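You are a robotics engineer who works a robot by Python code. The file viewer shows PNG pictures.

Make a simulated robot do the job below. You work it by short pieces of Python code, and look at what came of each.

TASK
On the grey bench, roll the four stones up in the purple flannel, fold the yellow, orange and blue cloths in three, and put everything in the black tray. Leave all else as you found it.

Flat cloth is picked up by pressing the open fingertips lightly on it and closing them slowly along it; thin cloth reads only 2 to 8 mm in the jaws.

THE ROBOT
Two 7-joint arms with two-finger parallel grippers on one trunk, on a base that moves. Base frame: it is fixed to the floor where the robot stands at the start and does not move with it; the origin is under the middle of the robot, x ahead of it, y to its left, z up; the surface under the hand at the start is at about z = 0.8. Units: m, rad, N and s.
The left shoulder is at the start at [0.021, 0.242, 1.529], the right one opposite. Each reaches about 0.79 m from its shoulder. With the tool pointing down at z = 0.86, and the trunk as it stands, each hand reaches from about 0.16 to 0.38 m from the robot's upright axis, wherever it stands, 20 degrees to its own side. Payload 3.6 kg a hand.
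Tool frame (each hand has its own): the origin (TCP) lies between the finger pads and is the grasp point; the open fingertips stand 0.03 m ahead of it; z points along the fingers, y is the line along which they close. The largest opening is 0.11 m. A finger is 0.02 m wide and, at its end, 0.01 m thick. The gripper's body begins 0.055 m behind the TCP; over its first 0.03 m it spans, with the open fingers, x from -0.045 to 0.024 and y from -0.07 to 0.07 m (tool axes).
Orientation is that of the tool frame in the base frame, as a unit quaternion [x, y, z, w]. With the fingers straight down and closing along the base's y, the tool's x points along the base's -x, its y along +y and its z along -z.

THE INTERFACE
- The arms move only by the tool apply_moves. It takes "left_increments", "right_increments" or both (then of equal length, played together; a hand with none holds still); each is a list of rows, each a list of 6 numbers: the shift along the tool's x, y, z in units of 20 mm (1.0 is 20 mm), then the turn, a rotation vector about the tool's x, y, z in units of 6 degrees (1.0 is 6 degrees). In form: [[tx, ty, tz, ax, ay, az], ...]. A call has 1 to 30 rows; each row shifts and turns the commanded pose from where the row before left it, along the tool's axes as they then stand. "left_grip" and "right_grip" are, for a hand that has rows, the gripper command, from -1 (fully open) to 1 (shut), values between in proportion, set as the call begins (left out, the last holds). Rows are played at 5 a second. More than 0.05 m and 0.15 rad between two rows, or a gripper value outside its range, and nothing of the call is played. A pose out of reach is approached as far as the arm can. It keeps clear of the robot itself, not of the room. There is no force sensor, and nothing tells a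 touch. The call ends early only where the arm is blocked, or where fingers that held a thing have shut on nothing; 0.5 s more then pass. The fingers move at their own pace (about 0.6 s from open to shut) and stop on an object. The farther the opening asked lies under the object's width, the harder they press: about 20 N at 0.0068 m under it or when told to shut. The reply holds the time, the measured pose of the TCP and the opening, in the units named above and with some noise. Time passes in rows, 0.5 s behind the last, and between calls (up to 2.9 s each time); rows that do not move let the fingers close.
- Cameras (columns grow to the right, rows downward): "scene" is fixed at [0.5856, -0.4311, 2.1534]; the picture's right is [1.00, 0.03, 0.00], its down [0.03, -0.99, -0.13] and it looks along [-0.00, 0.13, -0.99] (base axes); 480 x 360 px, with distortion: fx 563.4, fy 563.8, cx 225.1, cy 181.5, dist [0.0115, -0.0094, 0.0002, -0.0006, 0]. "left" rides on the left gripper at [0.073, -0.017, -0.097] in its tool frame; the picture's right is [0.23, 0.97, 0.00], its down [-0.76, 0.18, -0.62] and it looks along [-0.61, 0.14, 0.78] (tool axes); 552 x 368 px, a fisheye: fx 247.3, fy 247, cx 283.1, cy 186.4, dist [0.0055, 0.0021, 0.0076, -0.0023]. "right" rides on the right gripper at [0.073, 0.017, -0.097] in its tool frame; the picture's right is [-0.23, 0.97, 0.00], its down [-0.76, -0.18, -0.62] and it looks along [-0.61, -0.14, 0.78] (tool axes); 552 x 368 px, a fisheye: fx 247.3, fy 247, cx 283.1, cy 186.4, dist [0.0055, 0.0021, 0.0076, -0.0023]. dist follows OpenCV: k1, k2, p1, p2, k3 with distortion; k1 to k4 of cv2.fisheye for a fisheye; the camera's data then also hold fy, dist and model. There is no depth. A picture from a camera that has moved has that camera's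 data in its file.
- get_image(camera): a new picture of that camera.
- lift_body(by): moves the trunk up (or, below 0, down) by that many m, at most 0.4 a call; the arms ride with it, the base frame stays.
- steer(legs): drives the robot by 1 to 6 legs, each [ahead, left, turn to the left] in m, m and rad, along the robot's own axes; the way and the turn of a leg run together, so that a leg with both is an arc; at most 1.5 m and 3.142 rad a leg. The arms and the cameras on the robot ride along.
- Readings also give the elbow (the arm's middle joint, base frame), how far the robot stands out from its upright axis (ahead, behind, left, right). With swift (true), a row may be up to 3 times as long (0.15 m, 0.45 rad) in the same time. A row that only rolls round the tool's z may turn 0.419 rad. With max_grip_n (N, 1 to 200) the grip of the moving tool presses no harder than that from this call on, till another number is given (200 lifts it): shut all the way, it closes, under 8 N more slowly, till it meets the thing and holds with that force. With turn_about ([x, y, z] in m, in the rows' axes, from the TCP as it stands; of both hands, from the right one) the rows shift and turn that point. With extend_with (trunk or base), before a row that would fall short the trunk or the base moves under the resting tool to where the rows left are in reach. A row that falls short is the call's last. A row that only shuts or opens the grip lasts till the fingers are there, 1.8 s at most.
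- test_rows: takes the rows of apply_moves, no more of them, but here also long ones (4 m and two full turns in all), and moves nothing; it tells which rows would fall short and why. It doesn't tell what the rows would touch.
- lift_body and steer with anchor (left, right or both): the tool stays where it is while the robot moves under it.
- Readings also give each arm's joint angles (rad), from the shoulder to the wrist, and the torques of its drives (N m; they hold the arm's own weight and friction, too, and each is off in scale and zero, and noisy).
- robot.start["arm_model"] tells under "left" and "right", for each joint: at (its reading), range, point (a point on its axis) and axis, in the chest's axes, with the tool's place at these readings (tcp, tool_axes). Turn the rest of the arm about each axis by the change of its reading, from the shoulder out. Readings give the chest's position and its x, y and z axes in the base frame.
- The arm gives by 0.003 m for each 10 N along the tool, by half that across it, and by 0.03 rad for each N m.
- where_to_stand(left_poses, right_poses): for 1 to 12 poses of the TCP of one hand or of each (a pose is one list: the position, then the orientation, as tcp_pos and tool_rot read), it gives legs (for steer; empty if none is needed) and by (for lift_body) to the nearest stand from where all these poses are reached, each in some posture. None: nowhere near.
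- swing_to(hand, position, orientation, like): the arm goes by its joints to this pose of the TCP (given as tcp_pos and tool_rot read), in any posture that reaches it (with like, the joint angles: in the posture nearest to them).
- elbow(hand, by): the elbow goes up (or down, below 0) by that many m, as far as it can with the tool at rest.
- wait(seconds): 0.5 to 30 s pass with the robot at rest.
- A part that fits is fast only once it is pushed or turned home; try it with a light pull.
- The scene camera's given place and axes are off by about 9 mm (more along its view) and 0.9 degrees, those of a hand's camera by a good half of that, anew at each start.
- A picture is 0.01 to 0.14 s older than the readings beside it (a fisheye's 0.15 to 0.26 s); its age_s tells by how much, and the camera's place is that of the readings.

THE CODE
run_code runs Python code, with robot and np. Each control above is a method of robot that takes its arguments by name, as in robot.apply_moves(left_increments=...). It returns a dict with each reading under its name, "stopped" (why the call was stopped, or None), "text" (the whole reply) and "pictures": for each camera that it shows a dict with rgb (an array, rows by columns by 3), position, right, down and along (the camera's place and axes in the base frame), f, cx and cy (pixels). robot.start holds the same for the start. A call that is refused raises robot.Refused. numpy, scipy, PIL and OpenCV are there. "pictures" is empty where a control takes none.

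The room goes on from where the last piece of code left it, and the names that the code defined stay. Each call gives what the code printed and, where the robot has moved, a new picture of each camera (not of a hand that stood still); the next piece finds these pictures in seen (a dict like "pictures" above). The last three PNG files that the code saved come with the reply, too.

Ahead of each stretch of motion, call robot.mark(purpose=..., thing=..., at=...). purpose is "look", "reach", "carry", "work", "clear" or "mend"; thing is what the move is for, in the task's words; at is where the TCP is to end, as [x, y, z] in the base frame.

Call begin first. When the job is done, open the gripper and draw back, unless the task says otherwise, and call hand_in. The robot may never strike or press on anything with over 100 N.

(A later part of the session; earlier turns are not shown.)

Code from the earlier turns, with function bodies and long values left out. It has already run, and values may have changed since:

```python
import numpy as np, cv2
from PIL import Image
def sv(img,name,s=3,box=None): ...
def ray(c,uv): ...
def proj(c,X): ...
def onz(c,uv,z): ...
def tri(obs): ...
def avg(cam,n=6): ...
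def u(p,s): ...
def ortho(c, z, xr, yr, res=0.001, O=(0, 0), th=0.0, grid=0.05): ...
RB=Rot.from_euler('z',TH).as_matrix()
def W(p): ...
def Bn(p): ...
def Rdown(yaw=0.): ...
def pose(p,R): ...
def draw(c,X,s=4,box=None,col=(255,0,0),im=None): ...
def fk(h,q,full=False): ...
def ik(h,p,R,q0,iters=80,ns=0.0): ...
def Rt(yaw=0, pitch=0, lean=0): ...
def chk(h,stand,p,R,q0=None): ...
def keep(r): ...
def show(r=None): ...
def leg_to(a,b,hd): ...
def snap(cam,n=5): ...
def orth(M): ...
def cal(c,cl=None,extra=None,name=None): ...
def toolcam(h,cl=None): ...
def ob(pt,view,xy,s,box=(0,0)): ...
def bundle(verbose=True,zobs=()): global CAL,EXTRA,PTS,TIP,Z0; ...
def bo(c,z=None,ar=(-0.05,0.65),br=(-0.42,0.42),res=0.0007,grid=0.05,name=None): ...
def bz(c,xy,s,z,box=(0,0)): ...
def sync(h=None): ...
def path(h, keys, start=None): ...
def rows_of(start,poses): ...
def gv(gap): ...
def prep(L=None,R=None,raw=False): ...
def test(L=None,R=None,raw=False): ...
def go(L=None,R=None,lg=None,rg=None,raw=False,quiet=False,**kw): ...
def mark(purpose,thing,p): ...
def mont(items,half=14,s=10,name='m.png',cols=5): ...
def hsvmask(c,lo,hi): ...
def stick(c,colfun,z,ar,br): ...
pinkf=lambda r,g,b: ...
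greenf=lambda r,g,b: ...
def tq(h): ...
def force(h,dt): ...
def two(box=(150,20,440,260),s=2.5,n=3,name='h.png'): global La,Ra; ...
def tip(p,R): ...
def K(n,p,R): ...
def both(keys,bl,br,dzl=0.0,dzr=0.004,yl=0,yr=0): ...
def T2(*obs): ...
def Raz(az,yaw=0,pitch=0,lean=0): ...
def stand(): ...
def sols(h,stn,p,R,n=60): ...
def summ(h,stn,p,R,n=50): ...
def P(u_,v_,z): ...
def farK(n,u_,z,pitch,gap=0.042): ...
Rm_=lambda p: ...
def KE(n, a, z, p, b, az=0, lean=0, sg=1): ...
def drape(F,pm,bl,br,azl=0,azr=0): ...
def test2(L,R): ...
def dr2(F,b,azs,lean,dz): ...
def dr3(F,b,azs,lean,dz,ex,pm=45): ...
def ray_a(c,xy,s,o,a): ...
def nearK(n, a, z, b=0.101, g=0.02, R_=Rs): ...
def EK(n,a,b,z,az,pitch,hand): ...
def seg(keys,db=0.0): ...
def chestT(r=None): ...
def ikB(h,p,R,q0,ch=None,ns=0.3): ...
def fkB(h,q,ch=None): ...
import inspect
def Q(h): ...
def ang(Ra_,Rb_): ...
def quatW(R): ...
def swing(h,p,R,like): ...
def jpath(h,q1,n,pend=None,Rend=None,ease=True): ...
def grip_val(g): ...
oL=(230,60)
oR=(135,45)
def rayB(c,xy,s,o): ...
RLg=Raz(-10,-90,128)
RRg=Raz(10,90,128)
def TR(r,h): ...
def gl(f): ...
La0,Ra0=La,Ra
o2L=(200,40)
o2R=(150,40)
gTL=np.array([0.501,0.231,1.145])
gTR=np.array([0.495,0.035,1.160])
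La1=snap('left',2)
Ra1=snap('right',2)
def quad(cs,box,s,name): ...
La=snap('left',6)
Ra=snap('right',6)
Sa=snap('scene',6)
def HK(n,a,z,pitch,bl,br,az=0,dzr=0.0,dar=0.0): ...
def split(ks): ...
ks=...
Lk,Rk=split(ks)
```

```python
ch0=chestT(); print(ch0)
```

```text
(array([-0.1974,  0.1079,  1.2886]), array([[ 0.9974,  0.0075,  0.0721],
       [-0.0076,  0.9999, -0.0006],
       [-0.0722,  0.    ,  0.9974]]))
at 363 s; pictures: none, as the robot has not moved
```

```python
KP=[(0.36,1.185,100),(0.29,1.19,85),(0.22,1.16,62),(0.19,1.10,45),(0.11,0.98,30),(0.21,0.90,0),(0.21,0.86,-20),(0.10,0.825,40),(0.10,0.805,0)]
for da,dz in [(-0.05,0),(-0.08,0),(-0.11,0),(-0.08,0.06),(-0.05,0.06),(-0.03,0.10)]:
    ch=(ch0[0]+[da,0.02,dz],ch0[1])
    print('da',da,'dz',dz)
    q=np.array([0.36,0.16,-0.44,2.0,-0.09,-0.8,-0.76])
    for a_,z_,pt in KP:
        R_=Raz(0,-90,pt); 
        for _ in range(3): o=ikB('left',tip(np.array([a_,0.24,z_]),R_),R_,q,ch); q=o[0]
        print('   ',a_,z_,pt,np.round(q,2),round(float(o[1]),4),np.round(o[3],2))
```

```text
da -0.05 dz 0
    0.36 1.185 100 [ 0.53  0.13 -0.55  1.81 -0.56 -0.85 -0.41] 0.0 [-0.07  0.39  1.02]
    0.29 1.19 85 [ 0.53  0.18 -0.61  2.17 -0.04 -1.45 -0.5 ] 0.0 [-0.07  0.41  1.02]
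    0.22 1.16 62 [ 0.5  -0.01 -0.52  2.36  0.46 -2.21 -0.42] 0.0001 [-0.07  0.35  1.01]
    0.19 1.1 45 [ 0.39 -0.2  -0.41  2.32  0.61 -2.51 -0.42] 0.0001 [-0.1   0.3   1.01]
    0.11 0.98 30 [ 0.06 -0.13 -0.46  2.35  0.57 -2.42 -0.41] 0.0001 [-0.2   0.32  0.98]
    0.21 0.9 0 [ 1.03  0.39 -1.2   1.47  1.65 -1.97  0.04] 0.0 [0.02 0.46 1.12]
    0.21 0.86 -20 [ 1.13  0.17 -1.3   0.84  1.95 -2.01 -0.26] 0.0 [0.05 0.39 1.14]
    0.1 0.825 40 [ 0.96 -0.24 -2.54  0.84  0.87 -1.29  1.03] 0.1761 [-0.01  0.28  1.08]
    0.1 0.805 0 [ 1.01  0.52 -1.63  1.71  1.41 -1.55  0.19] 0.0 [0.   0.5  1.12]
da -0.08 dz 0
    0.36 1.185 100 [ 0.61  0.12 -0.54  1.69 -0.59 -0.8  -0.38] 0.0 [-0.08  0.39  1.03]
    0.29 1.19 85 [ 0.59  0.19 -0.6   2.06 -0.03 -1.39 -0.49] 0.0 [-0.08  0.41  1.03]
    0.22 1.16 62 [ 0.58  0.05 -0.52  2.25  0.5  -2.14 -0.39] 0.0 [-0.08  0.37  1.03]
    0.19 1.1 45 [ 0.49 -0.11 -0.41  2.22  0.7  -2.47 -0.34] 0.0001 [-0.11  0.32  1.02]
    0.11 0.98 30 [ 0.17 -0.08 -0.44  2.26  0.67 -2.42 -0.34] 0.0001 [-0.2   0.33  0.98]
    0.21 0.9 0 [ 0.99  0.3  -1.05  1.31  1.58 -2.03 -0.07] 0.0 [-0.    0.44  1.11]
    0.21 0.86 -20 [ 1.16 -0.03 -1.12  0.43  1.77 -2.   -0.49] 0.0001 [0.03 0.33 1.16]
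    0.1 0.825 40 [ 0.71 -0.33 -1.81  0.43  0.72 -2.    0.85] 0.0888 [-0.09  0.24  1.05]
    0.1 0.805 0 [ 0.85 -0.2  -0.44  0.43  0.86 -2.   -0.51] 0.0656 [-0.03  0.29  1.09]
da -0.11 dz 0
    0.36 1.185 100 [ 0.68  0.1  -0.54  1.55 -0.63 -0.74 -0.33] 0.0 [-0.09  0.39  1.05]
    0.29 1.19 85 [ 0.66  0.19 -0.61  1.94 -0.03 -1.32 -0.48] 0.0 [-0.09  0.41  1.04]
    0.22 1.16 62 [ 0.66  0.1  -0.54  2.15  0.52 -2.06 -0.37] 0.0 [-0.09  0.39  1.04]
    0.19 1.1 45 [ 0.62  0.04 -0.48  2.11  0.83 -2.4  -0.2 ] 0.0001 [-0.1   0.37  1.03]
    0.11 0.98 30 [ 0.35  0.11 -0.54  2.16  0.89 -2.43 -0.1 ] 0.0001 [-0.18  0.39  0.99]
    0.21 0.9 0 [ 1.02  0.21 -0.98  1.12  1.51 -2.01 -0.2 ] 0.0 [-0.02  0.41  1.12]
    0.21 0.86 -20 [ 1.15  0.02 -1.05  0.52  1.71 -2.01 -0.46] 0.0223 [-0.    0.35  1.15]
    0.1 0.825 40 [ 0.9  -0.19 -2.08  0.52  0.68 -1.02  0.47] 0.1723 [-0.07  0.28  1.07]
    0.1 0.805 0 [ 1.11 -0.02 -1.69  0.52  1.84 -1.44 -0.54] 0.0829 [-0.02  0.33  1.13]
da -0.08 dz 0.06
    0.36 1.185 100 [ 0.52  0.09 -0.52  1.57 -0.88 -0.66 -0.2 ] 0.0 [-0.1   0.38  1.08]
    0.29 1.19 85 [ 0.47  0.2  -0.61  1.98 -0.22 -1.19 -0.46] 0.0 [-0.12  0.41  1.07]
    0.22 1.16 62 [ 0.44  0.13 -0.57  2.21  0.32 -1.87 -0.44] 0.0 [-0.12  0.39  1.07]
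    0.19 1.1 45 [ 0.41  0.08 -0.53  2.18  0.6  -2.17 -0.32] 0.0 [-0.13  0.38  1.06]
    0.11 0.98 30 [ 0.18  0.17 -0.6   2.15  0.63 -2.12 -0.24] 0.0 [-0.2   0.41  1.04]
    0.21 0.9 0 [ 0.82  0.18 -0.84  1.16  1.28 -1.97 -0.28] 0.0 [-0.03  0.4   1.13]
    0.21 0.86 -20 [ 1.02  0.02 -1.    0.56  1.55 -1.9  -0.51] 0.0218 [0.01 0.35 1.18]
    0.1 0.825 40 [ 0.76 -0.15 -2.22  0.56  0.42 -1.    0.8 ] 0.1455 [-0.08  0.3   1.1 ]
    0.1 0.805 0 [ 0.89  0.41 -1.55  1.4   1.32 -1.43 -0.05] 0.0 [-0.04  0.47  1.14]
da -0.05 dz 0.06
    0.36 1.185 100 [ 0.43  0.1  -0.52  1.7  -0.84 -0.7  -0.25] 0.0 [-0.09  0.39  1.06]
    0.29 1.19 85 [ 0.39  0.2  -0.61  2.09 -0.23 -1.23 -0.48] 0.0 [-0.11  0.41  1.06]
    0.22 1.16 62 [ 0.36  0.1  -0.58  2.31  0.28 -1.92 -0.46] 0.0 [-0.11  0.39  1.06]
    0.19 1.1 45 [ 0.31  0.03 -0.51  2.28  0.54 -2.22 -0.37] 0.0001 [-0.13  0.36  1.05]
    0.11 0.98 30 [ 0.05  0.12 -0.57  2.24  0.53 -2.13 -0.31] 0.0 [-0.21  0.39  1.04]
    0.21 0.9 0 [ 0.74  0.23 -0.83  1.33  1.3  -2.05 -0.17] 0.0 [-0.02  0.42  1.12]
    0.21 0.86 -20 [ 1.02 -0.02 -1.01  0.46  1.56 -1.89 -0.54] 0.0001 [0.04 0.34 1.18]
    0.1 0.825 40 [ 0.6  -0.18 -2.04  0.46  0.46 -1.89  1.16] 0.0829 [-0.09  0.29  1.08]
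    0.1 0.805 0 [ 0.72 -0.23 -0.26  0.46  0.58 -1.89 -0.59] 0.053 [-0.02  0.29  1.12]
da -0.03 dz 0.1
    0.36 1.185 100 [ 0.33  0.09 -0.51  1.68 -1.06 -0.63 -0.11] 0.0 [-0.1   0.38  1.09]
    0.29 1.19 85 [ 0.25  0.2  -0.61  2.08 -0.39 -1.11 -0.45] 0.0 [-0.13  0.41  1.09]
    0.22 1.16 62 [ 0.21  0.14 -0.61  2.32  0.13 -1.75 -0.49] 0.0 [-0.14  0.4   1.08]
    0.19 1.1 45 [ 0.18  0.09 -0.56  2.28  0.4  -2.03 -0.4 ] 0.0 [-0.15  0.38  1.08]
    0.11 0.98 30 [-0.03  0.2  -0.62  2.2   0.41 -1.93 -0.32] 0.0 [-0.21  0.41  1.08]
    0.21 0.9 0 [ 0.62  0.18 -0.76  1.31  1.14 -1.97 -0.26] 0.0 [-0.03  0.41  1.13]
    0.21 0.86 -20 [ 0.99 -0.06 -1.12  0.36  1.56 -1.73 -0.65] 0.0001 [0.05 0.32 1.21]
    0.1 0.825 40 [ 0.47 -0.24 -2.2   0.36  0.34 -1.73  1.27] 0.0595 [-0.11  0.27  1.11]
    0.1 0.805 0 [ 0.72 -0.25 -0.29  0.36  0.51 -1.73 -0.64] 0.052 [-0.    0.28  1.16]
at 363 s; pictures: none, as the robot has not moved
```

```python
mark('carry','yellow cloth',np.array([0.40,0.236,1.126]))
keep(robot.steer(legs=[[-0.075,0.0,0.0]])); sync(); show()
def scanpull(azl,azr,zz=0.0):
    out=[]
    ks=[(6,0.375,1.175,108,1.0),(7,0.30,1.185,86,0.7),(8,0.22,1.16,60,0.2),(6,0.18,1.125,45,0)]
    Lk=[K(n,np.array([a,0.238,z+zz]),Raz(azl*w,-90,pt)) for n,a,z,pt,w in ks]
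    Rk=[K(n,np.array([a,0.032,z+zz]),Raz(azr*w,90,pt)) for n,a,z,pt,w in ks]
    return Lk,Rk
import io,contextlib
def qt(L,R):
    with contextlib.redirect_stdout(io.StringIO()):
        return test(L,R)
for az in [-20,-10,0,10,20,30]:
    Lk,Rk=scanpull(-az,az)
    print(az,'L:',qt(Lk,None)[:150]); print(az,'R:',qt(None,Rk)[:150])
```

```text
left B [0.4029 0.2366 1.125 ] z [ 0.775 -0.135  0.617] y [-0.608  0.108  0.787] gap 0.002 q [0.81, -0.17, 0.06, 0.68, -0.49, 0.96, -1.73] elb [-0.02  0.3   1.08]
right B [0.3961 0.0321 1.1394] z [0.776 0.139 0.615] y [ 0.605  0.109 -0.789] gap 0.002 q [1.11, 0.08, -1.42, 0.68, 1.18, 1.28, -2.41] elb [ 0.02 -0.13  1.13]
t 364.7 base [-0.299  0.11 ] -0.6 chest z 1.2885 out [0.73, 0.31, 0.3, 0.31] stopped None
-20 L: left hand would fall short: row 14, 15, 16, 17, 18, 19, 20, 21, 22, 23, 24, 25 (row 14: joint 5, 7 at its end (1 is at the shoulder); short by 0.009 m
-20 R: right hand would fall short: row 11, 13, 15, 17, 18, 19, 20, 21, 22, 23, 24, 25 (row 11: joint 5, 7 at its end (1 is at the shoulder); short by 0.012 
-10 L: left hand would fall short: row 16, 17, 18, 19, 20, 21, 22, 23, 24, 25 (row 16: joint 5, 7 at its end (1 is at the shoulder); short by 0.007 m and 0.0
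-10 R: right hand would fall short: row 14, 15, 16, 17, 18, 19, 20, 21, 22, 23, 24, 25 (row 14: joint 5, 7 at its end (1 is at the shoulder); short by 0.008 
0 L: left hand would fall short: row 16, 17, 18, 19, 20, 21, 22, 23, 24, 25 (row 16: joint 5, 7 at its end (1 is at the shoulder); short by 0.005 m and 0.0
0 R: right hand would fall short: row 15, 16, 17, 18, 19, 20, 21, 22, 23, 24, 25 (row 15: joint 5, 7 at its end (1 is at the shoulder); short by 0.005 m an
10 L: left hand would fall short: row 24 (row 24: the arm would meet the robot's body; short by 0.007 m and 0.035 rad; another posture of the arm reaches th
10 R: right hand would fall short: row 16, 17, 18, 19, 20, 21, 22, 23, 24, 25 (row 16: joint 5, 7 at its end (1 is at the shoulder); short by 0.007 m and 0.
20 L: every row is in reach
20 R: right hand would fall short: row 23 (row 23: the arm would meet the robot's body; short by 0.005 m and 0.035 rad; another posture of the arm reaches t
30 L: every row is in reach
30 R: every row is in reach
at 365 s; pictures: scene, right, left
```

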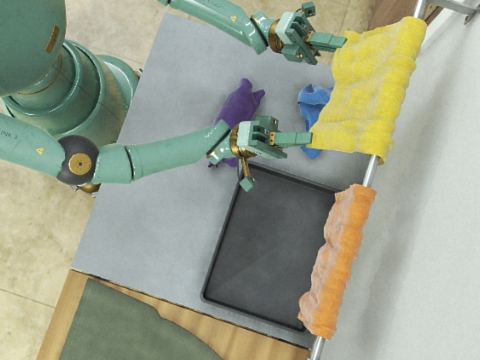

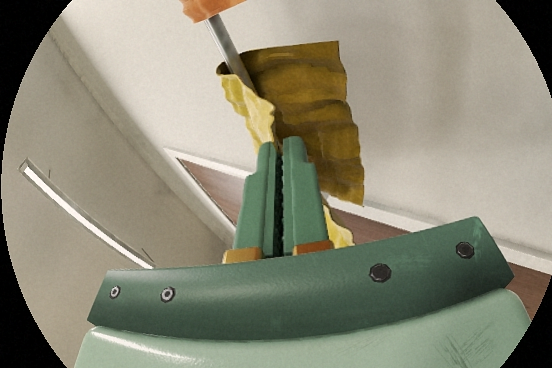

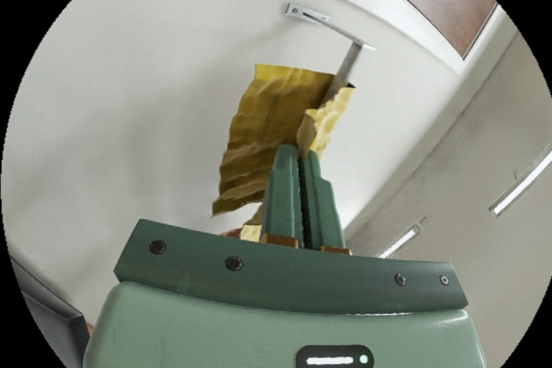

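```python
def scanpull(azl,azr,zz=0.0):
    ks=[(6,0.375,1.175,108,1.0),(7,0.30,1.185,86,0.7),(8,0.22,1.16,60,0.2),(6,0.18,1.125,45,0)]
    Lk=[K(n,np.array([a,0.236,z+zz]),Raz(azl*w,-90,pt)) for n,a,z,pt,w in ks]
    Rk=[K(n,np.array([a,0.033,z+zz]),Raz(azr*w,90,pt)) for n,a,z,pt,w in ks]
    return Lk,Rk
for az in [13,16,19,22,25,28]:
    Lk,Rk=scanpull(-az,az)
    print(az,'L:',qt(Lk,None)[:130]); print(az,'R:',qt(None,Rk)[:130])
```

```text
13 L: every row is in reach
13 R: right hand would fall short: row 16, 17, 18, 19, 20, 21, 22, 23, 24, 25 (row 16: joint 5, 7 at its end (1 is at the shoulder); sho
16 L: every row is in reach
16 R: right hand would fall short: row 18 (row 18: the arm would meet the robot's body; short by 0.01 m and 0.07 rad; another posture of
19 L: every row is in reach
19 R: right hand would fall short: row 23 (row 23: the arm would meet the robot's body; short by 0.008 m and 0.052 rad; another posture 
22 L: every row is in reach
22 R: right hand would fall short: row 25 (row 25: the arm would meet the robot's body; short by 0.008 m and 0.035 rad; another posture 
25 L: every row is in reach
25 R: every row is in reach
28 L: every row is in reach
28 R: every row is in reach
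at 365 s; pictures: scene
```

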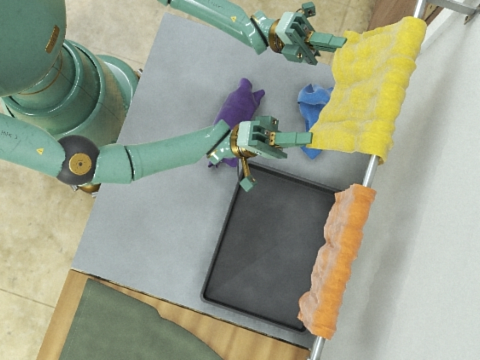

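```python
ks=[(6,0.375,1.175,108,1.0),(7,0.30,1.19,86,0.7),(8,0.23,1.175,64,0.25),(6,0.18,1.15,52,0.1)]
Lk=[K(n,np.array([a,0.236,z]),Raz(-19*w,-90,pt)) for n,a,z,pt,w in ks]
Rk=[K(n,np.array([a,0.033,z]),Raz(27*w,90,pt)) for n,a,z,pt,w in ks]
t=qt(Lk,Rk); print(t)
if 'every row' in t:
    mark('carry','yellow cloth',Lk[-1][1])
    go(Lk,Rk)
```

```text
every row is in reach
left at [0.1558 0.2379 1.1684] err mm [-0.6  1.1 -0.1] deg [-0.1 -0.4 -0.2] gap 0.002
right at [0.1552 0.0319 1.1691] err mm [-1.2  0.   0.6] deg [-0.1 -0.2  0.1] gap 0.002
left B [0.1558 0.2379 1.1684] z [ 0.792 -0.031 -0.61 ] y [ 0.61  -0.021  0.792] gap 0.002 q [0.49, -0.18, -0.34, 2.38, 0.66, -2.49, -0.5] elb [-0.1   0.28  1.02]
right B [0.1552 0.0319 1.1691] z [ 0.789  0.037 -0.613] y [-0.612 -0.032 -0.79 ] gap 0.002 q [0.53, -0.2, -0.52, 2.28, 0.61, -2.49, -0.35] elb [-0.1  -0.06  1.03]
t 372.8 base [-0.299  0.11 ] -0.6 chest z 1.2887 out [0.49, 0.31, 0.3, 0.3] stopped None
at 373 s; pictures: scene, right, left
```

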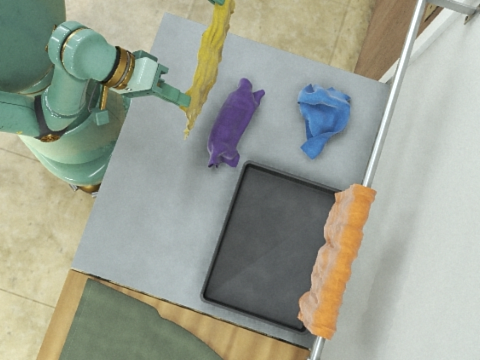

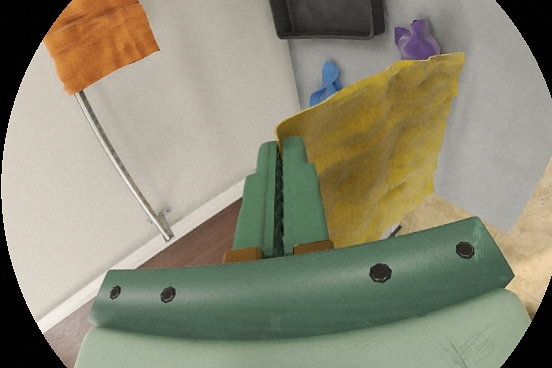

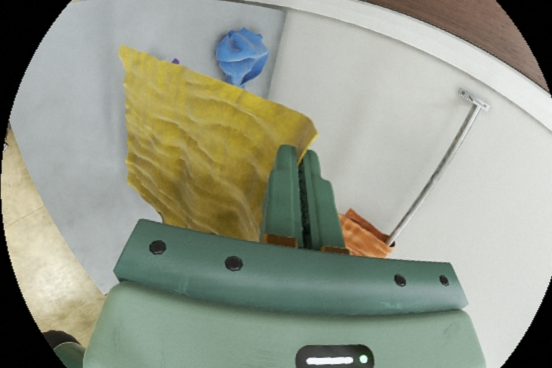

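```python
La=snap('left',5); Ra=snap('right',5); Sa=snap('scene',5)
sv(La['rgb'],'l.png',4,(100,30,340,250)); sv(Ra['rgb'],'r.png',4,(255,35,485,255)); sv(Sa['rgb'],'s.png',6,(150,0,280,160))
```

```text
at 374 s; pictures: l.png, r.png, s.png
```

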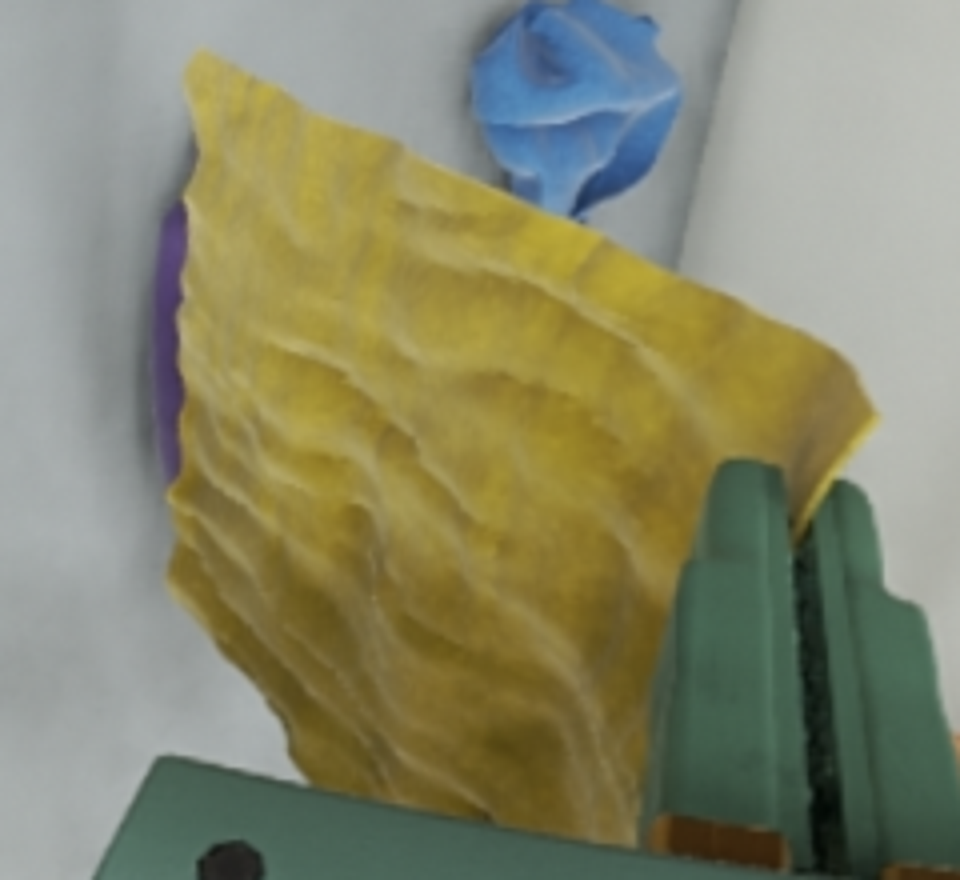

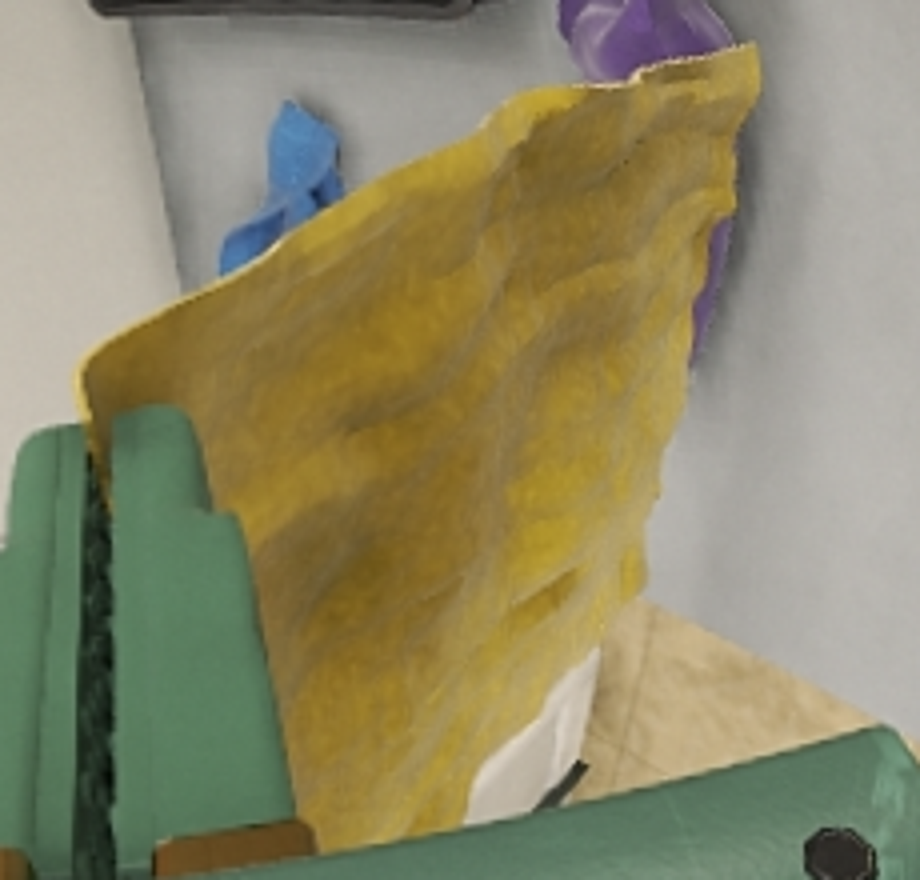

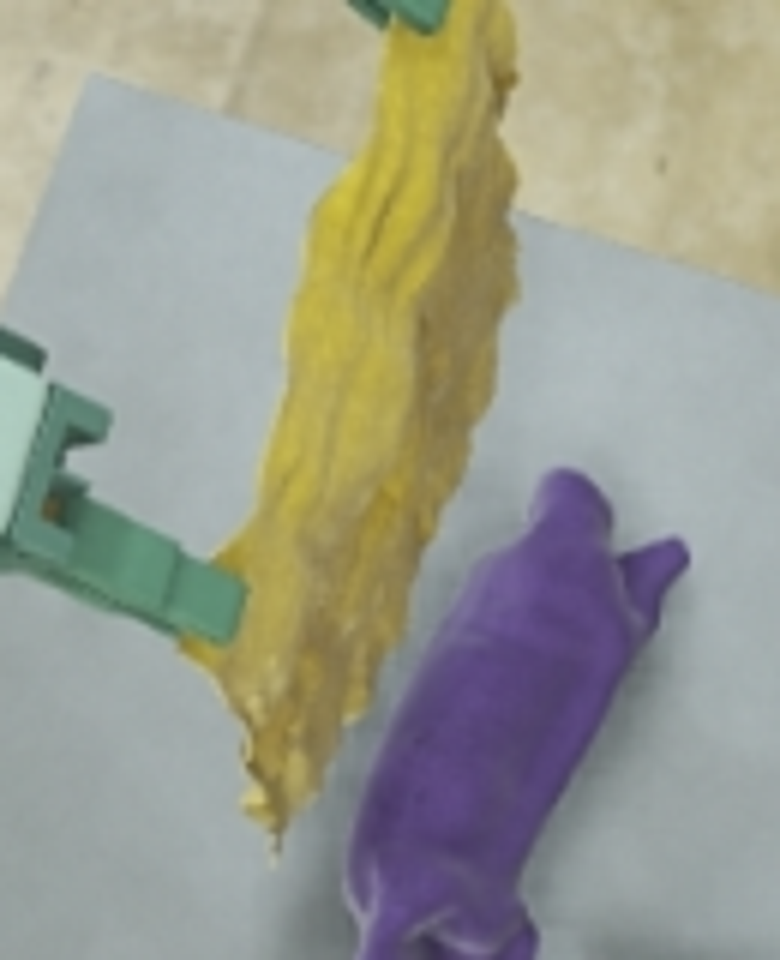

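```python
oL=(100,30); oR=(255,35); oS=(150,0)
print('botR',T2((Ra,(755,43),4,oR),(La,(168,580),4,oL)), T2((Ra,(755,43),4,oR),(La,(168,580),4,oL),(Sa,(273,862),6,oS)))
print('botL',T2((Ra,(643,590),4,oR),(La,(197,50),4,oL)))
print('topR corner',T2((Ra,(108,510),4,oR),(Sa,(180,645),6,oS)))
show()
print(robot.get_image(camera='left')['time_s'])
```

```text
botR (array([0.1948, 0.0184, 0.8462]), [0.0046, 0.0046]) (array([0.1914, 0.0208, 0.8517]), [0.0069, 0.0037, 0.0038])
botL (array([0.2128, 0.2582, 0.8701]), [0.0025, 0.0025])
topR corner (array([0.1675, 0.0242, 1.1601]), [0.0046, 0.0046])
left B [0.1558 0.2379 1.1684] z [ 0.792 -0.031 -0.61 ] y [ 0.61  -0.021  0.792] gap 0.002 q [0.49, -0.18, -0.34, 2.38, 0.66, -2.49, -0.5] elb [-0.1   0.28  1.02]
right B [0.1552 0.0319 1.1691] z [ 0.789  0.037 -0.613] y [-0.612 -0.032 -0.79 ] gap 0.002 q [0.53, -0.2, -0.52, 2.28, 0.61, -2.49, -0.35] elb [-0.1  -0.06  1.03]
t 372.8 base [-0.299  0.11 ] -0.6 chest z 1.2887 out [0.49, 0.31, 0.3, 0.3] stopped None
Traceback (most recent call last):
  File "code167", line 7, in <module>
    print(robot.get_image(camera='left')['time_s'])
          ~~~~~~~~~~~~~~~~~~~~~~~~~~~~~~^^^^^^^^^^
KeyError: 'time_s'
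at 374 s; pictures: none, as the robot has not moved
```

```python
La2=snap('left',1); Ra2=snap('right',1); Sa2=snap('scene',1)
La3=snap('left',1); Ra3=snap('right',1)
print(np.abs(La2['rgb'].astype(float)-La3['rgb']).mean(), np.abs(La2['rgb'].astype(float)-La['rgb']).mean())
La=snap('left',5); Ra=snap('right',5); Sa=snap('scene',5)
sv(La['rgb'],'l.png',4,(100,30,340,250)); sv(Ra['rgb'],'r.png',4,(255,35,485,255)); sv(Sa['rgb'],'s.png',6,(150,0,280,160))
```

```text
12.76874934362529 11.39824879227053
at 374 s; pictures: l.png, r.png, s.png
```

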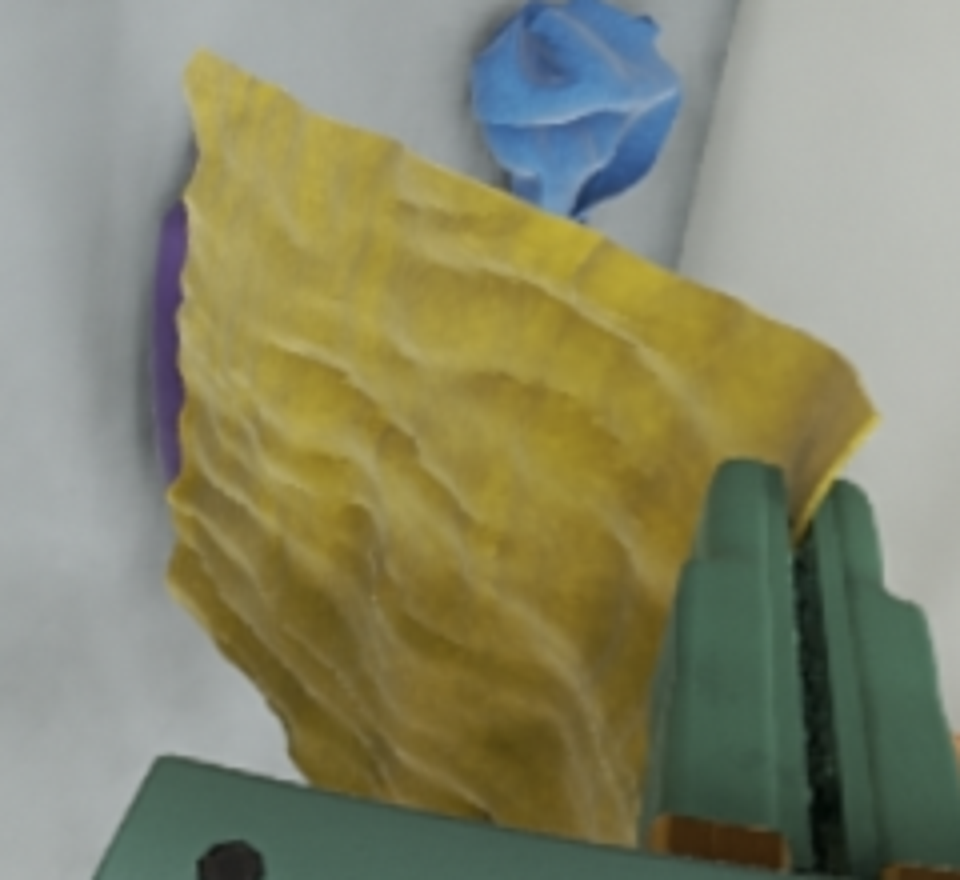

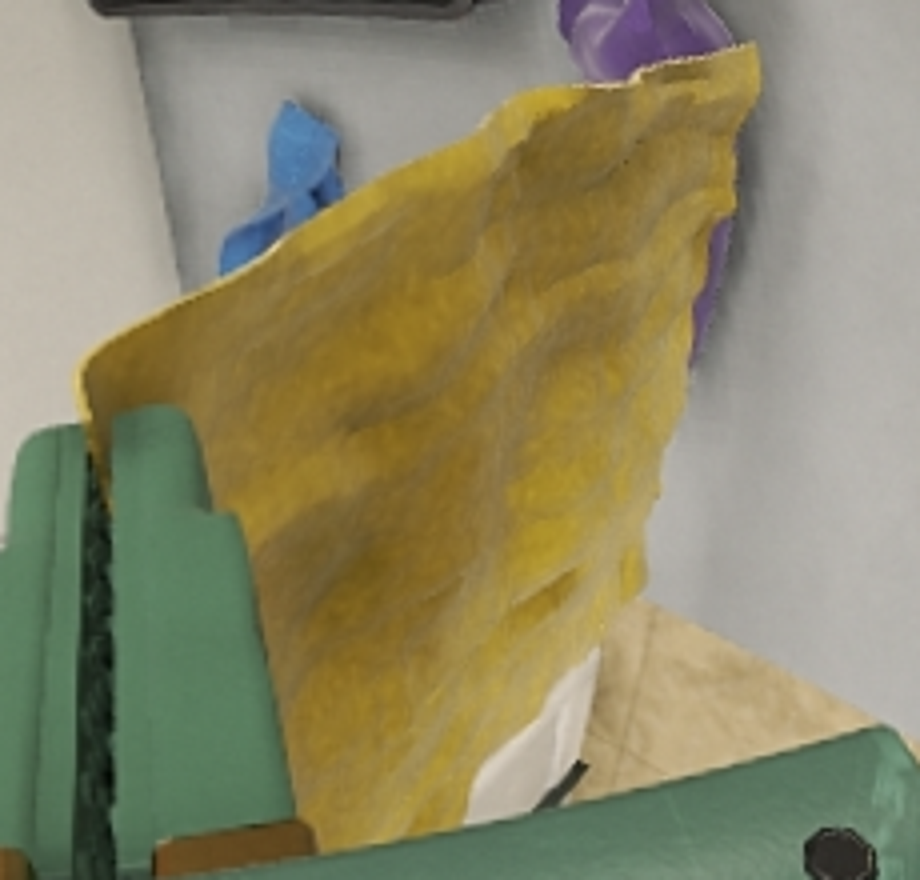

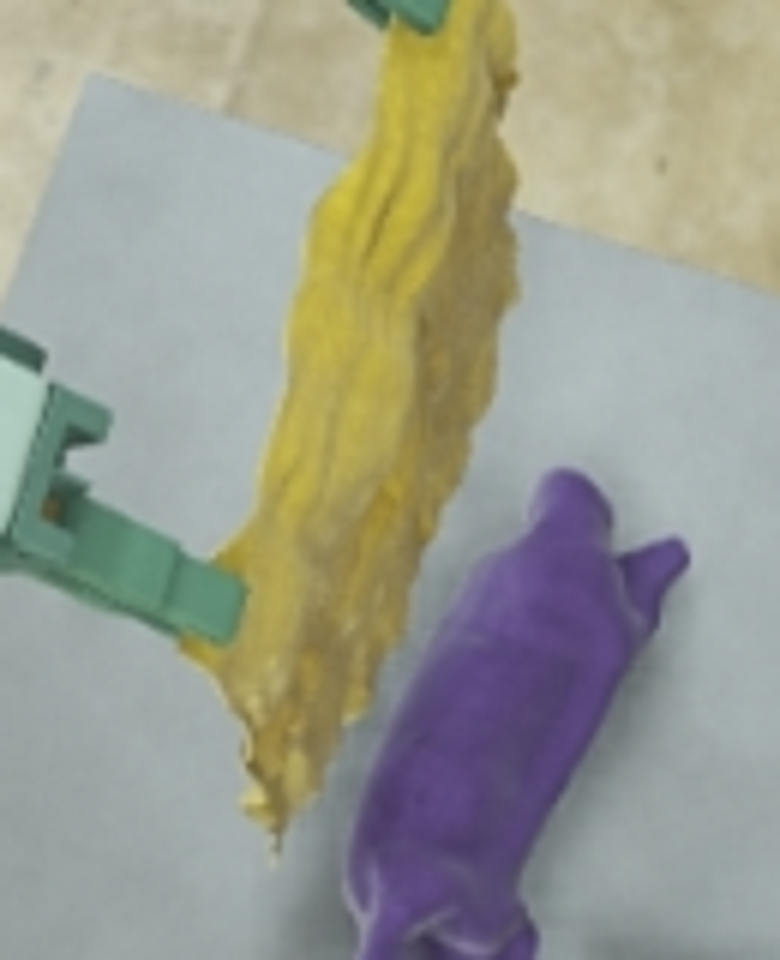

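```python
def ZK(ks,bl,br,azw=0):
    Lk=[K(n,np.array([a,bl,z]),Raz(-azw,-90,pt)) for n,a,z,pt in ks]
    Rk=[K(n,np.array([a,br,z]),Raz(azw,90,pt)) for n,a,z,pt in ks]
    return Lk,Rk
ks=[(5,0.174,1.10,45),(6,0.128,1.048,38),(6,0.072,0.995,30)]
Lk,Rk=ZK(ks,0.237,0.032)
t=qt(Lk,Rk); print(t)
ks2=ks+[(6,0.13,0.95,12),(6,0.20,0.90,-5)]
print(qt(*ZK(ks2,0.237,0.032)))
if 'every row' in t:
    mark('work','yellow cloth',Lk[-1][1])
    go(Lk,Rk)
    La=snap('left',5); Ra=snap('right',5); Sa=snap('scene',5)
    quad([La,Ra],(90,0,470,270),1.9,'h.png'); sv(Sa['rgb'],'s.png',5,(110,0,290,180))
```

```text
every row is in reach
every row is in reach
left at [0.0565 0.2375 1.0217] err mm [-0.5  0.5  0.7] deg [-0.1  0.   0.1] gap 0.002
right at [0.0563 0.0322 1.022 ] err mm [-0.7  0.2  1. ] deg [0.1 0.2 0.2] gap 0.002
left B [0.0565 0.2375 1.0217] z [ 0.5   -0.    -0.866] y [0.866 0.002 0.5  ] gap 0.002 q [0.08, -0.07, -0.45, 2.44, 0.76, -2.61, -0.25] elb [-0.22  0.31  0.98]
right B [0.0563 0.0322 1.022 ] z [ 0.497  0.002 -0.868] y [-0.868 -0.002 -0.497] gap 0.002 q [0.18, -0.07, -0.65, 2.33, 0.81, -2.69, 0.01] elb [-0.2  -0.09  0.98]
t 378.0 base [-0.299  0.11 ] -0.6 chest z 1.2888 out [0.38, 0.31, 0.3, 0.3] stopped None
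at 378 s; pictures: scene, right, left, h.png, s.png
```

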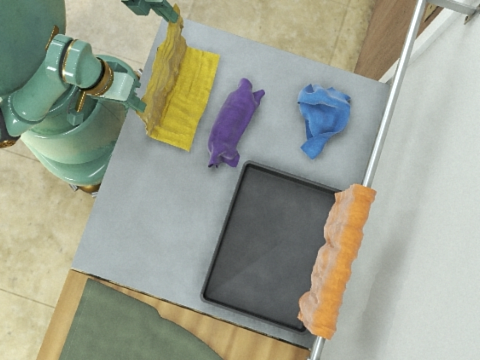

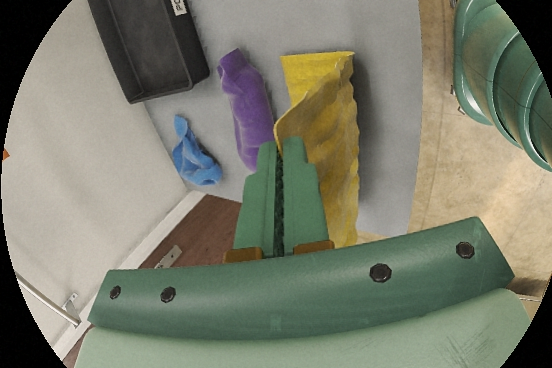

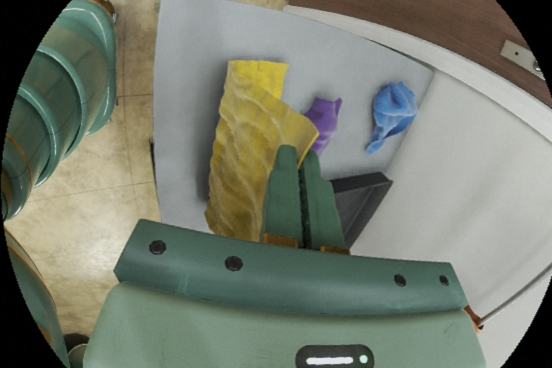

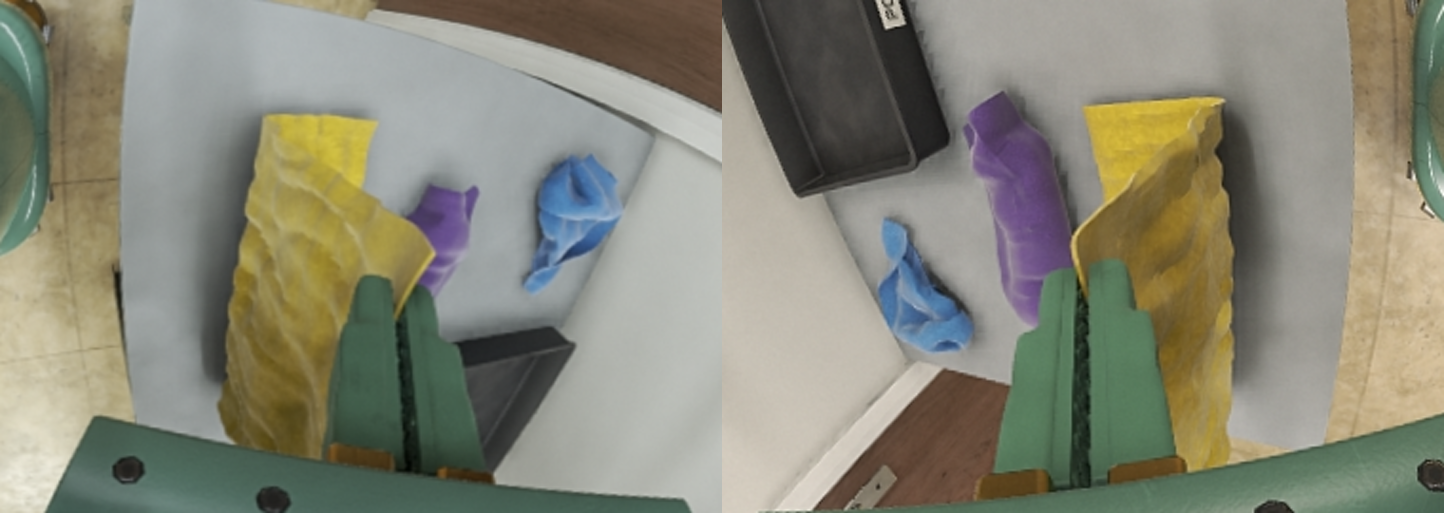

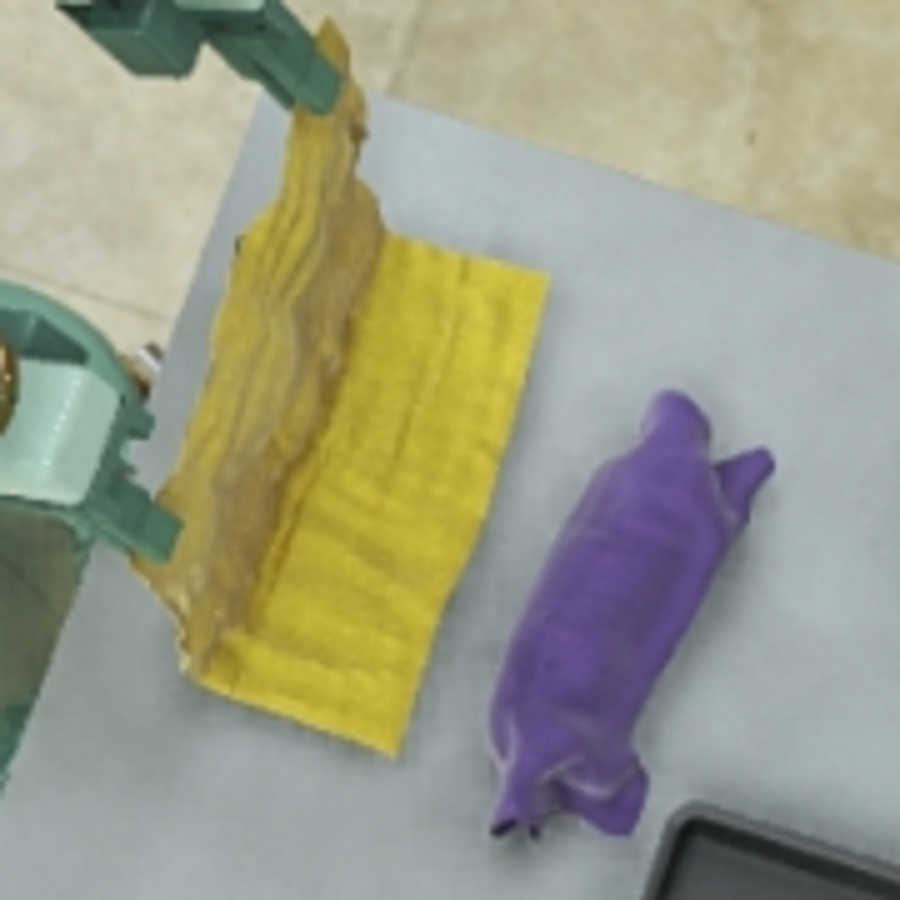

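```python
print('hem scene',np.round(bz(Sa,[(549,272),(500,470),(440,610),(397,757)],5,0.802,(110,0)),3).tolist())
print('hem L',np.round(bz(La,[(377,121)],1.9,0.802,(90,0)),3).tolist(),'hem R',np.round(bz(Ra,[(1085-722,106)],1.9,0.802,(90,0)),3).tolist())
def bside(c,b0,ar=(0.0,0.26),zr=(0.78,1.03),res=0.0004,name=None,grid=0.02):
    # picture resampled on the vertical plane b=b0
    A,Z=np.meshgrid(np.arange(ar[0],ar[1],res),np.arange(zr[1],zr[0],-res))
    pts=np.stack([A.ravel(),np.full(A.size,b0),Z.ravel()],1)
    return A,Z,pts
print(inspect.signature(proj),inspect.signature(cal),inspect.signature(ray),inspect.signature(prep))
print(np.round(proj(La,W(np.array([0.19,0.26,0.80]))),1))
```

```text
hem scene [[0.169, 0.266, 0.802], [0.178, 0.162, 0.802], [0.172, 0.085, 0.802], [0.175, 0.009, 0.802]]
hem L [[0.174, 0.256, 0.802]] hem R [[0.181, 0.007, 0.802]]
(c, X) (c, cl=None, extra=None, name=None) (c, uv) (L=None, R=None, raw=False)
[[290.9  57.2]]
at 378 s; pictures: none, as the robot has not moved
```

```python
print(sorted(gl(bz)),sorted(gl(snap)),sorted(gl(bo)),sorted(gl(T2)))
pt_=np.array(bz(La,[(288.4,63.7)],1,0.802,(0,0))).ravel()
print(pt_,proj(La,W(pt_)))
def bside(c,b0,ar=(0.0,0.24),zr=(0.78,1.02),res=0.0004,grid=0.02):
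    A,Z=np.meshgrid(np.arange(ar[0],ar[1],res),np.arange(zr[1],zr[0],-res))
    pts=np.stack([A.ravel(),np.full(A.size,b0),Z.ravel()],1)
    o=W(np.zeros(3)); Pw=pts@RB.T+o
    uv=np.asarray(proj(c,Pw)).reshape(A.shape+(2,)).astype(np.float32)
    im=cv2.remap(np.clip(c['rgb'],0,255).astype(np.uint8),uv[...,0],uv[...,1],cv2.INTER_CUBIC)
    im=np.ascontiguousarray(im)
    for a in np.arange(np.ceil(ar[0]/grid)*grid,ar[1],grid):
        x=int((a-ar[0])/res); im[::6,min(x,im.shape[1]-1)]=(255,0,0); cv2.putText(im,'%d'%round(a*1000),(x+2,12),0,0.35,(255,0,0),1)
    for z in np.arange(np.ceil(zr[0]/grid)*grid,zr[1],grid):
        y=int((zr[1]-z)/res); im[min(y,im.shape[0]-1),::6]=(255,0,0); cv2.putText(im,'%d'%round((z-0.8)*1000),(2,y-2),0,0.35,(255,0,0),1)
    return im
Image.fromarray(np.hstack([bside(La,0.258),bside(Ra,0.009)])).save('side.png')
```

```text
['Bn', 'cal', 'np', 'onz', 'u'] ['Rot', 'dict', 'float', 'np', 'range', 'robot'] ['Image', 'O', 'TH', 'Z0', 'cal', 'ortho'] ['Bn', 'cal', 'np', 'tri', 'u']
[0.1749 0.2557 0.802 ] [[281.6585  59.1857]]
at 378 s; pictures: side.png
```

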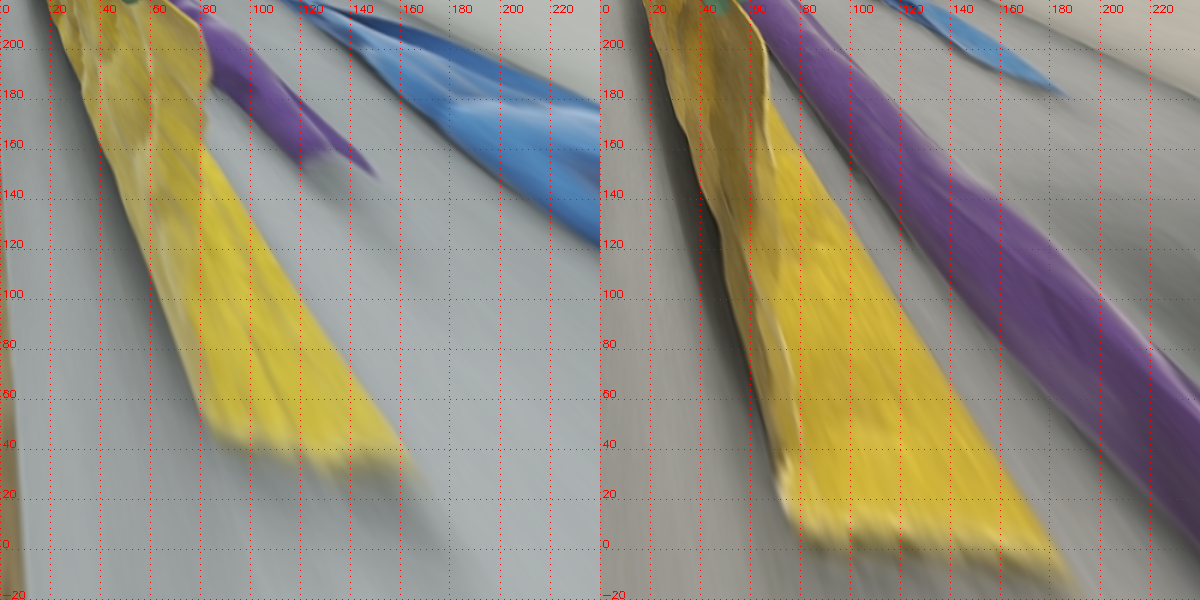

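```python
ks=[(6,0.124,0.947,13),(7,0.181,0.899,0)]
Lk,Rk=ZK(ks,0.238,0.031)
t=qt(Lk,Rk); print(t)
def look(box=(150,0,450,270),sbox=(110,0,290,180)):
    global La,Ra,Sa
    La=snap('left',5); Ra=snap('right',5); Sa=snap('scene',5)
    quad([La,Ra],box,2.4,'h.png'); sv(Sa['rgb'],'s.png',5,sbox)
if 'every row' in t:
    mark('work','yellow cloth',Lk[-1][1])
    go(Lk,Rk); look()
```

```text
every row is in reach
left at [0.1807 0.2387 0.929 ] err mm [-0.3  0.7  0. ] deg [0.1 0.1 0.2] gap 0.002
right at [0.181  0.0307 0.9296] err mm [ 0.  -0.3  0.6] deg [ 0.  -0.2  0.1] gap 0.002
left B [0.1807 0.2387 0.929 ] z [-0.002  0.001 -1.   ] y [ 1.     0.004 -0.002] gap 0.002 q [0.88, 0.38, -0.96, 1.51, 1.59, -2.15, 0.04] elb [-0.02  0.44  1.09]
right B [0.181  0.0307 0.9296] z [ 0.003  0.    -1.   ] y [-1.    -0.002 -0.003] gap 0.002 q [0.63, -0.09, -0.44, 1.41, 1.19, -2.55, -0.07] elb [-0.07 -0.09  1.04]
t 382.7 base [-0.299  0.11 ] -0.6 chest z 1.2883 out [0.54, 0.31, 0.41, 0.3] stopped None
at 383 s; pictures: scene, right, left, h.png, s.png
```

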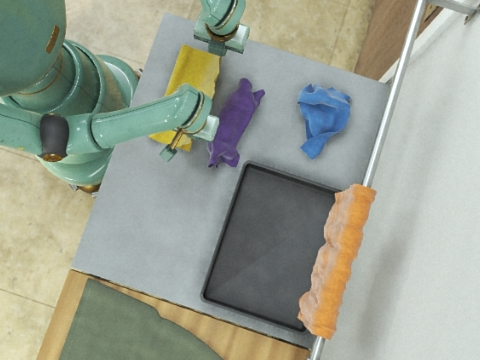

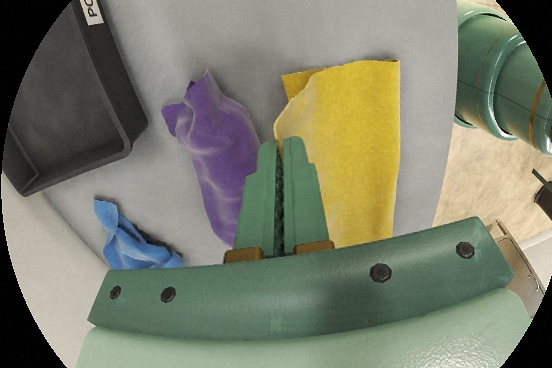

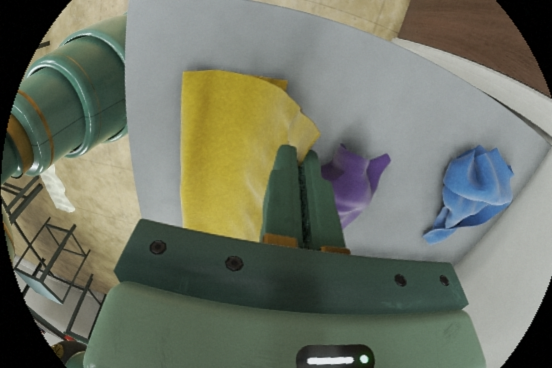

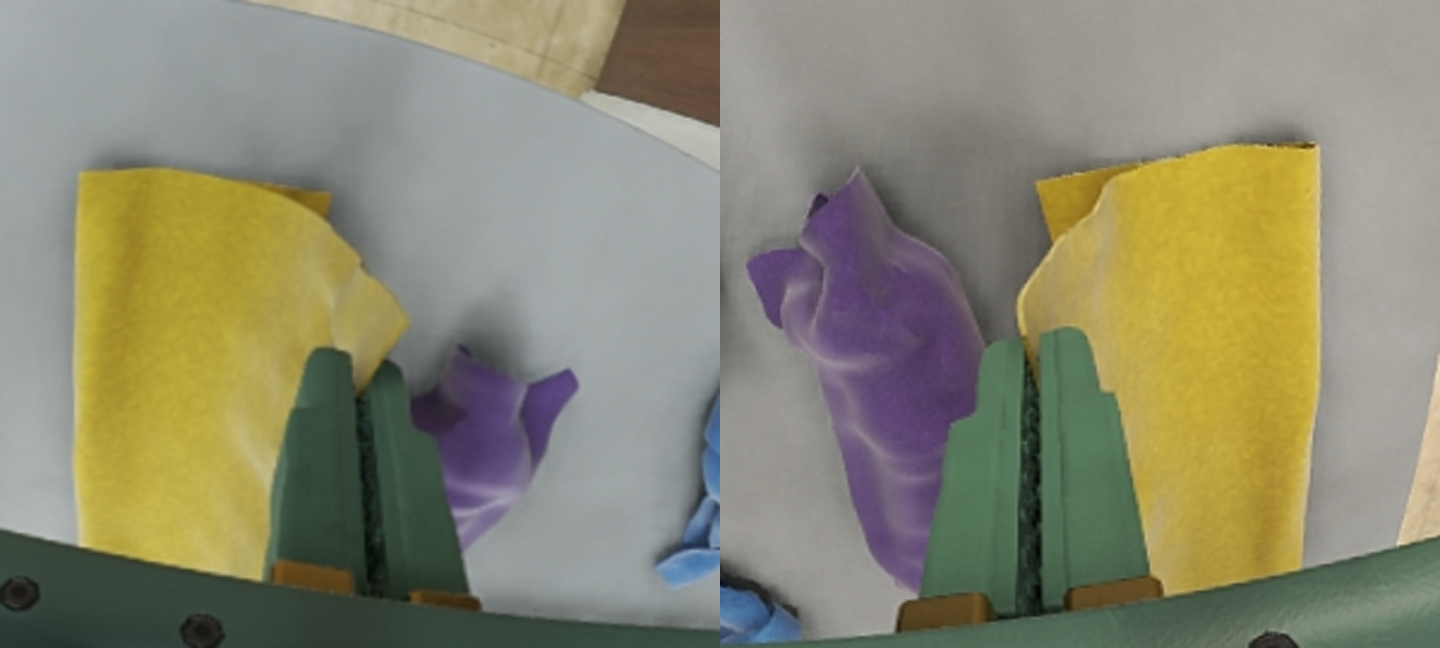

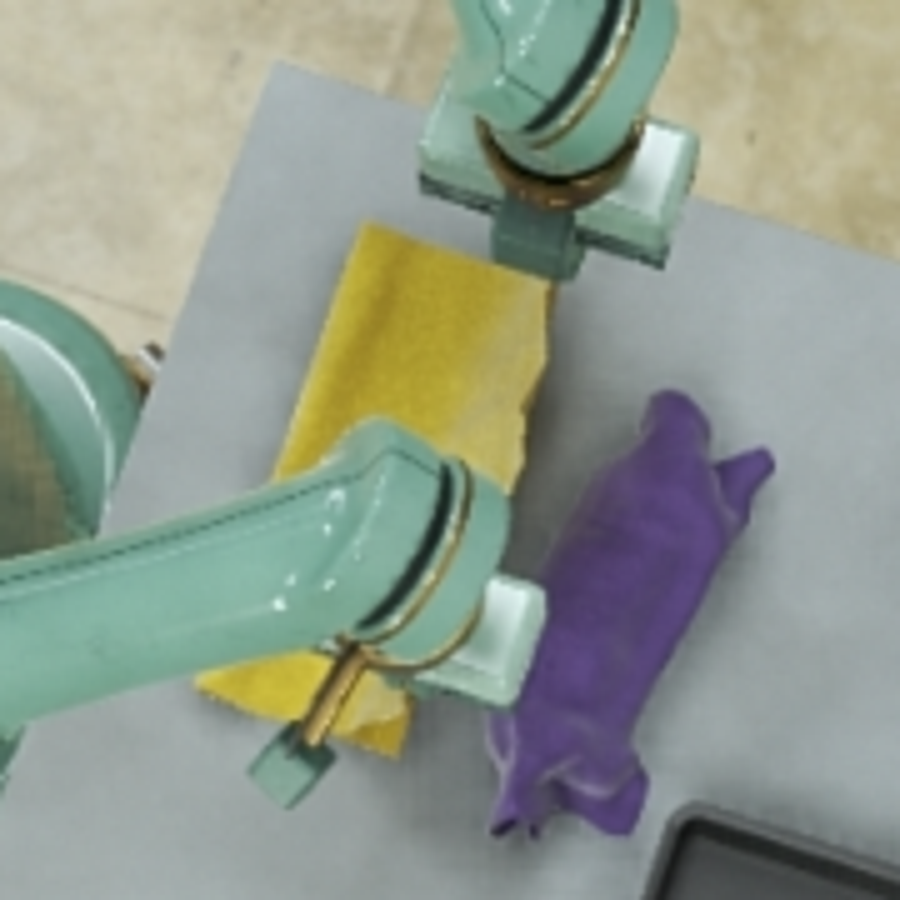

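```python
hb=(150,0)
print('L',np.round(bz(La,[(80,172),(73,470),(331,192)],2.4,0.806,hb),3).tolist())
print('R',np.round(bz(Ra,[(1319-720,146),(1320-720,350),(1303-720,560),(1037-720,181)],2.4,0.806,hb),3).tolist())
print('S',np.round(bz(Sa,[(367,223),(280,460),(195,687),(400,757)],5,0.806,(110,0)),3).tolist())
```

```text
L [[0.072, 0.254, 0.806], [0.071, 0.098, 0.806], [0.169, 0.263, 0.806]]
R [[0.072, 0.01, 0.806], [0.074, 0.099, 0.806], [0.074, 0.238, 0.806], [0.178, 0.007, 0.806]]
S [[0.076, 0.26, 0.806], [0.074, 0.131, 0.806], [0.072, 0.01, 0.806], [0.177, 0.009, 0.806]]
at 383 s; pictures: none, as the robot has not moved
```

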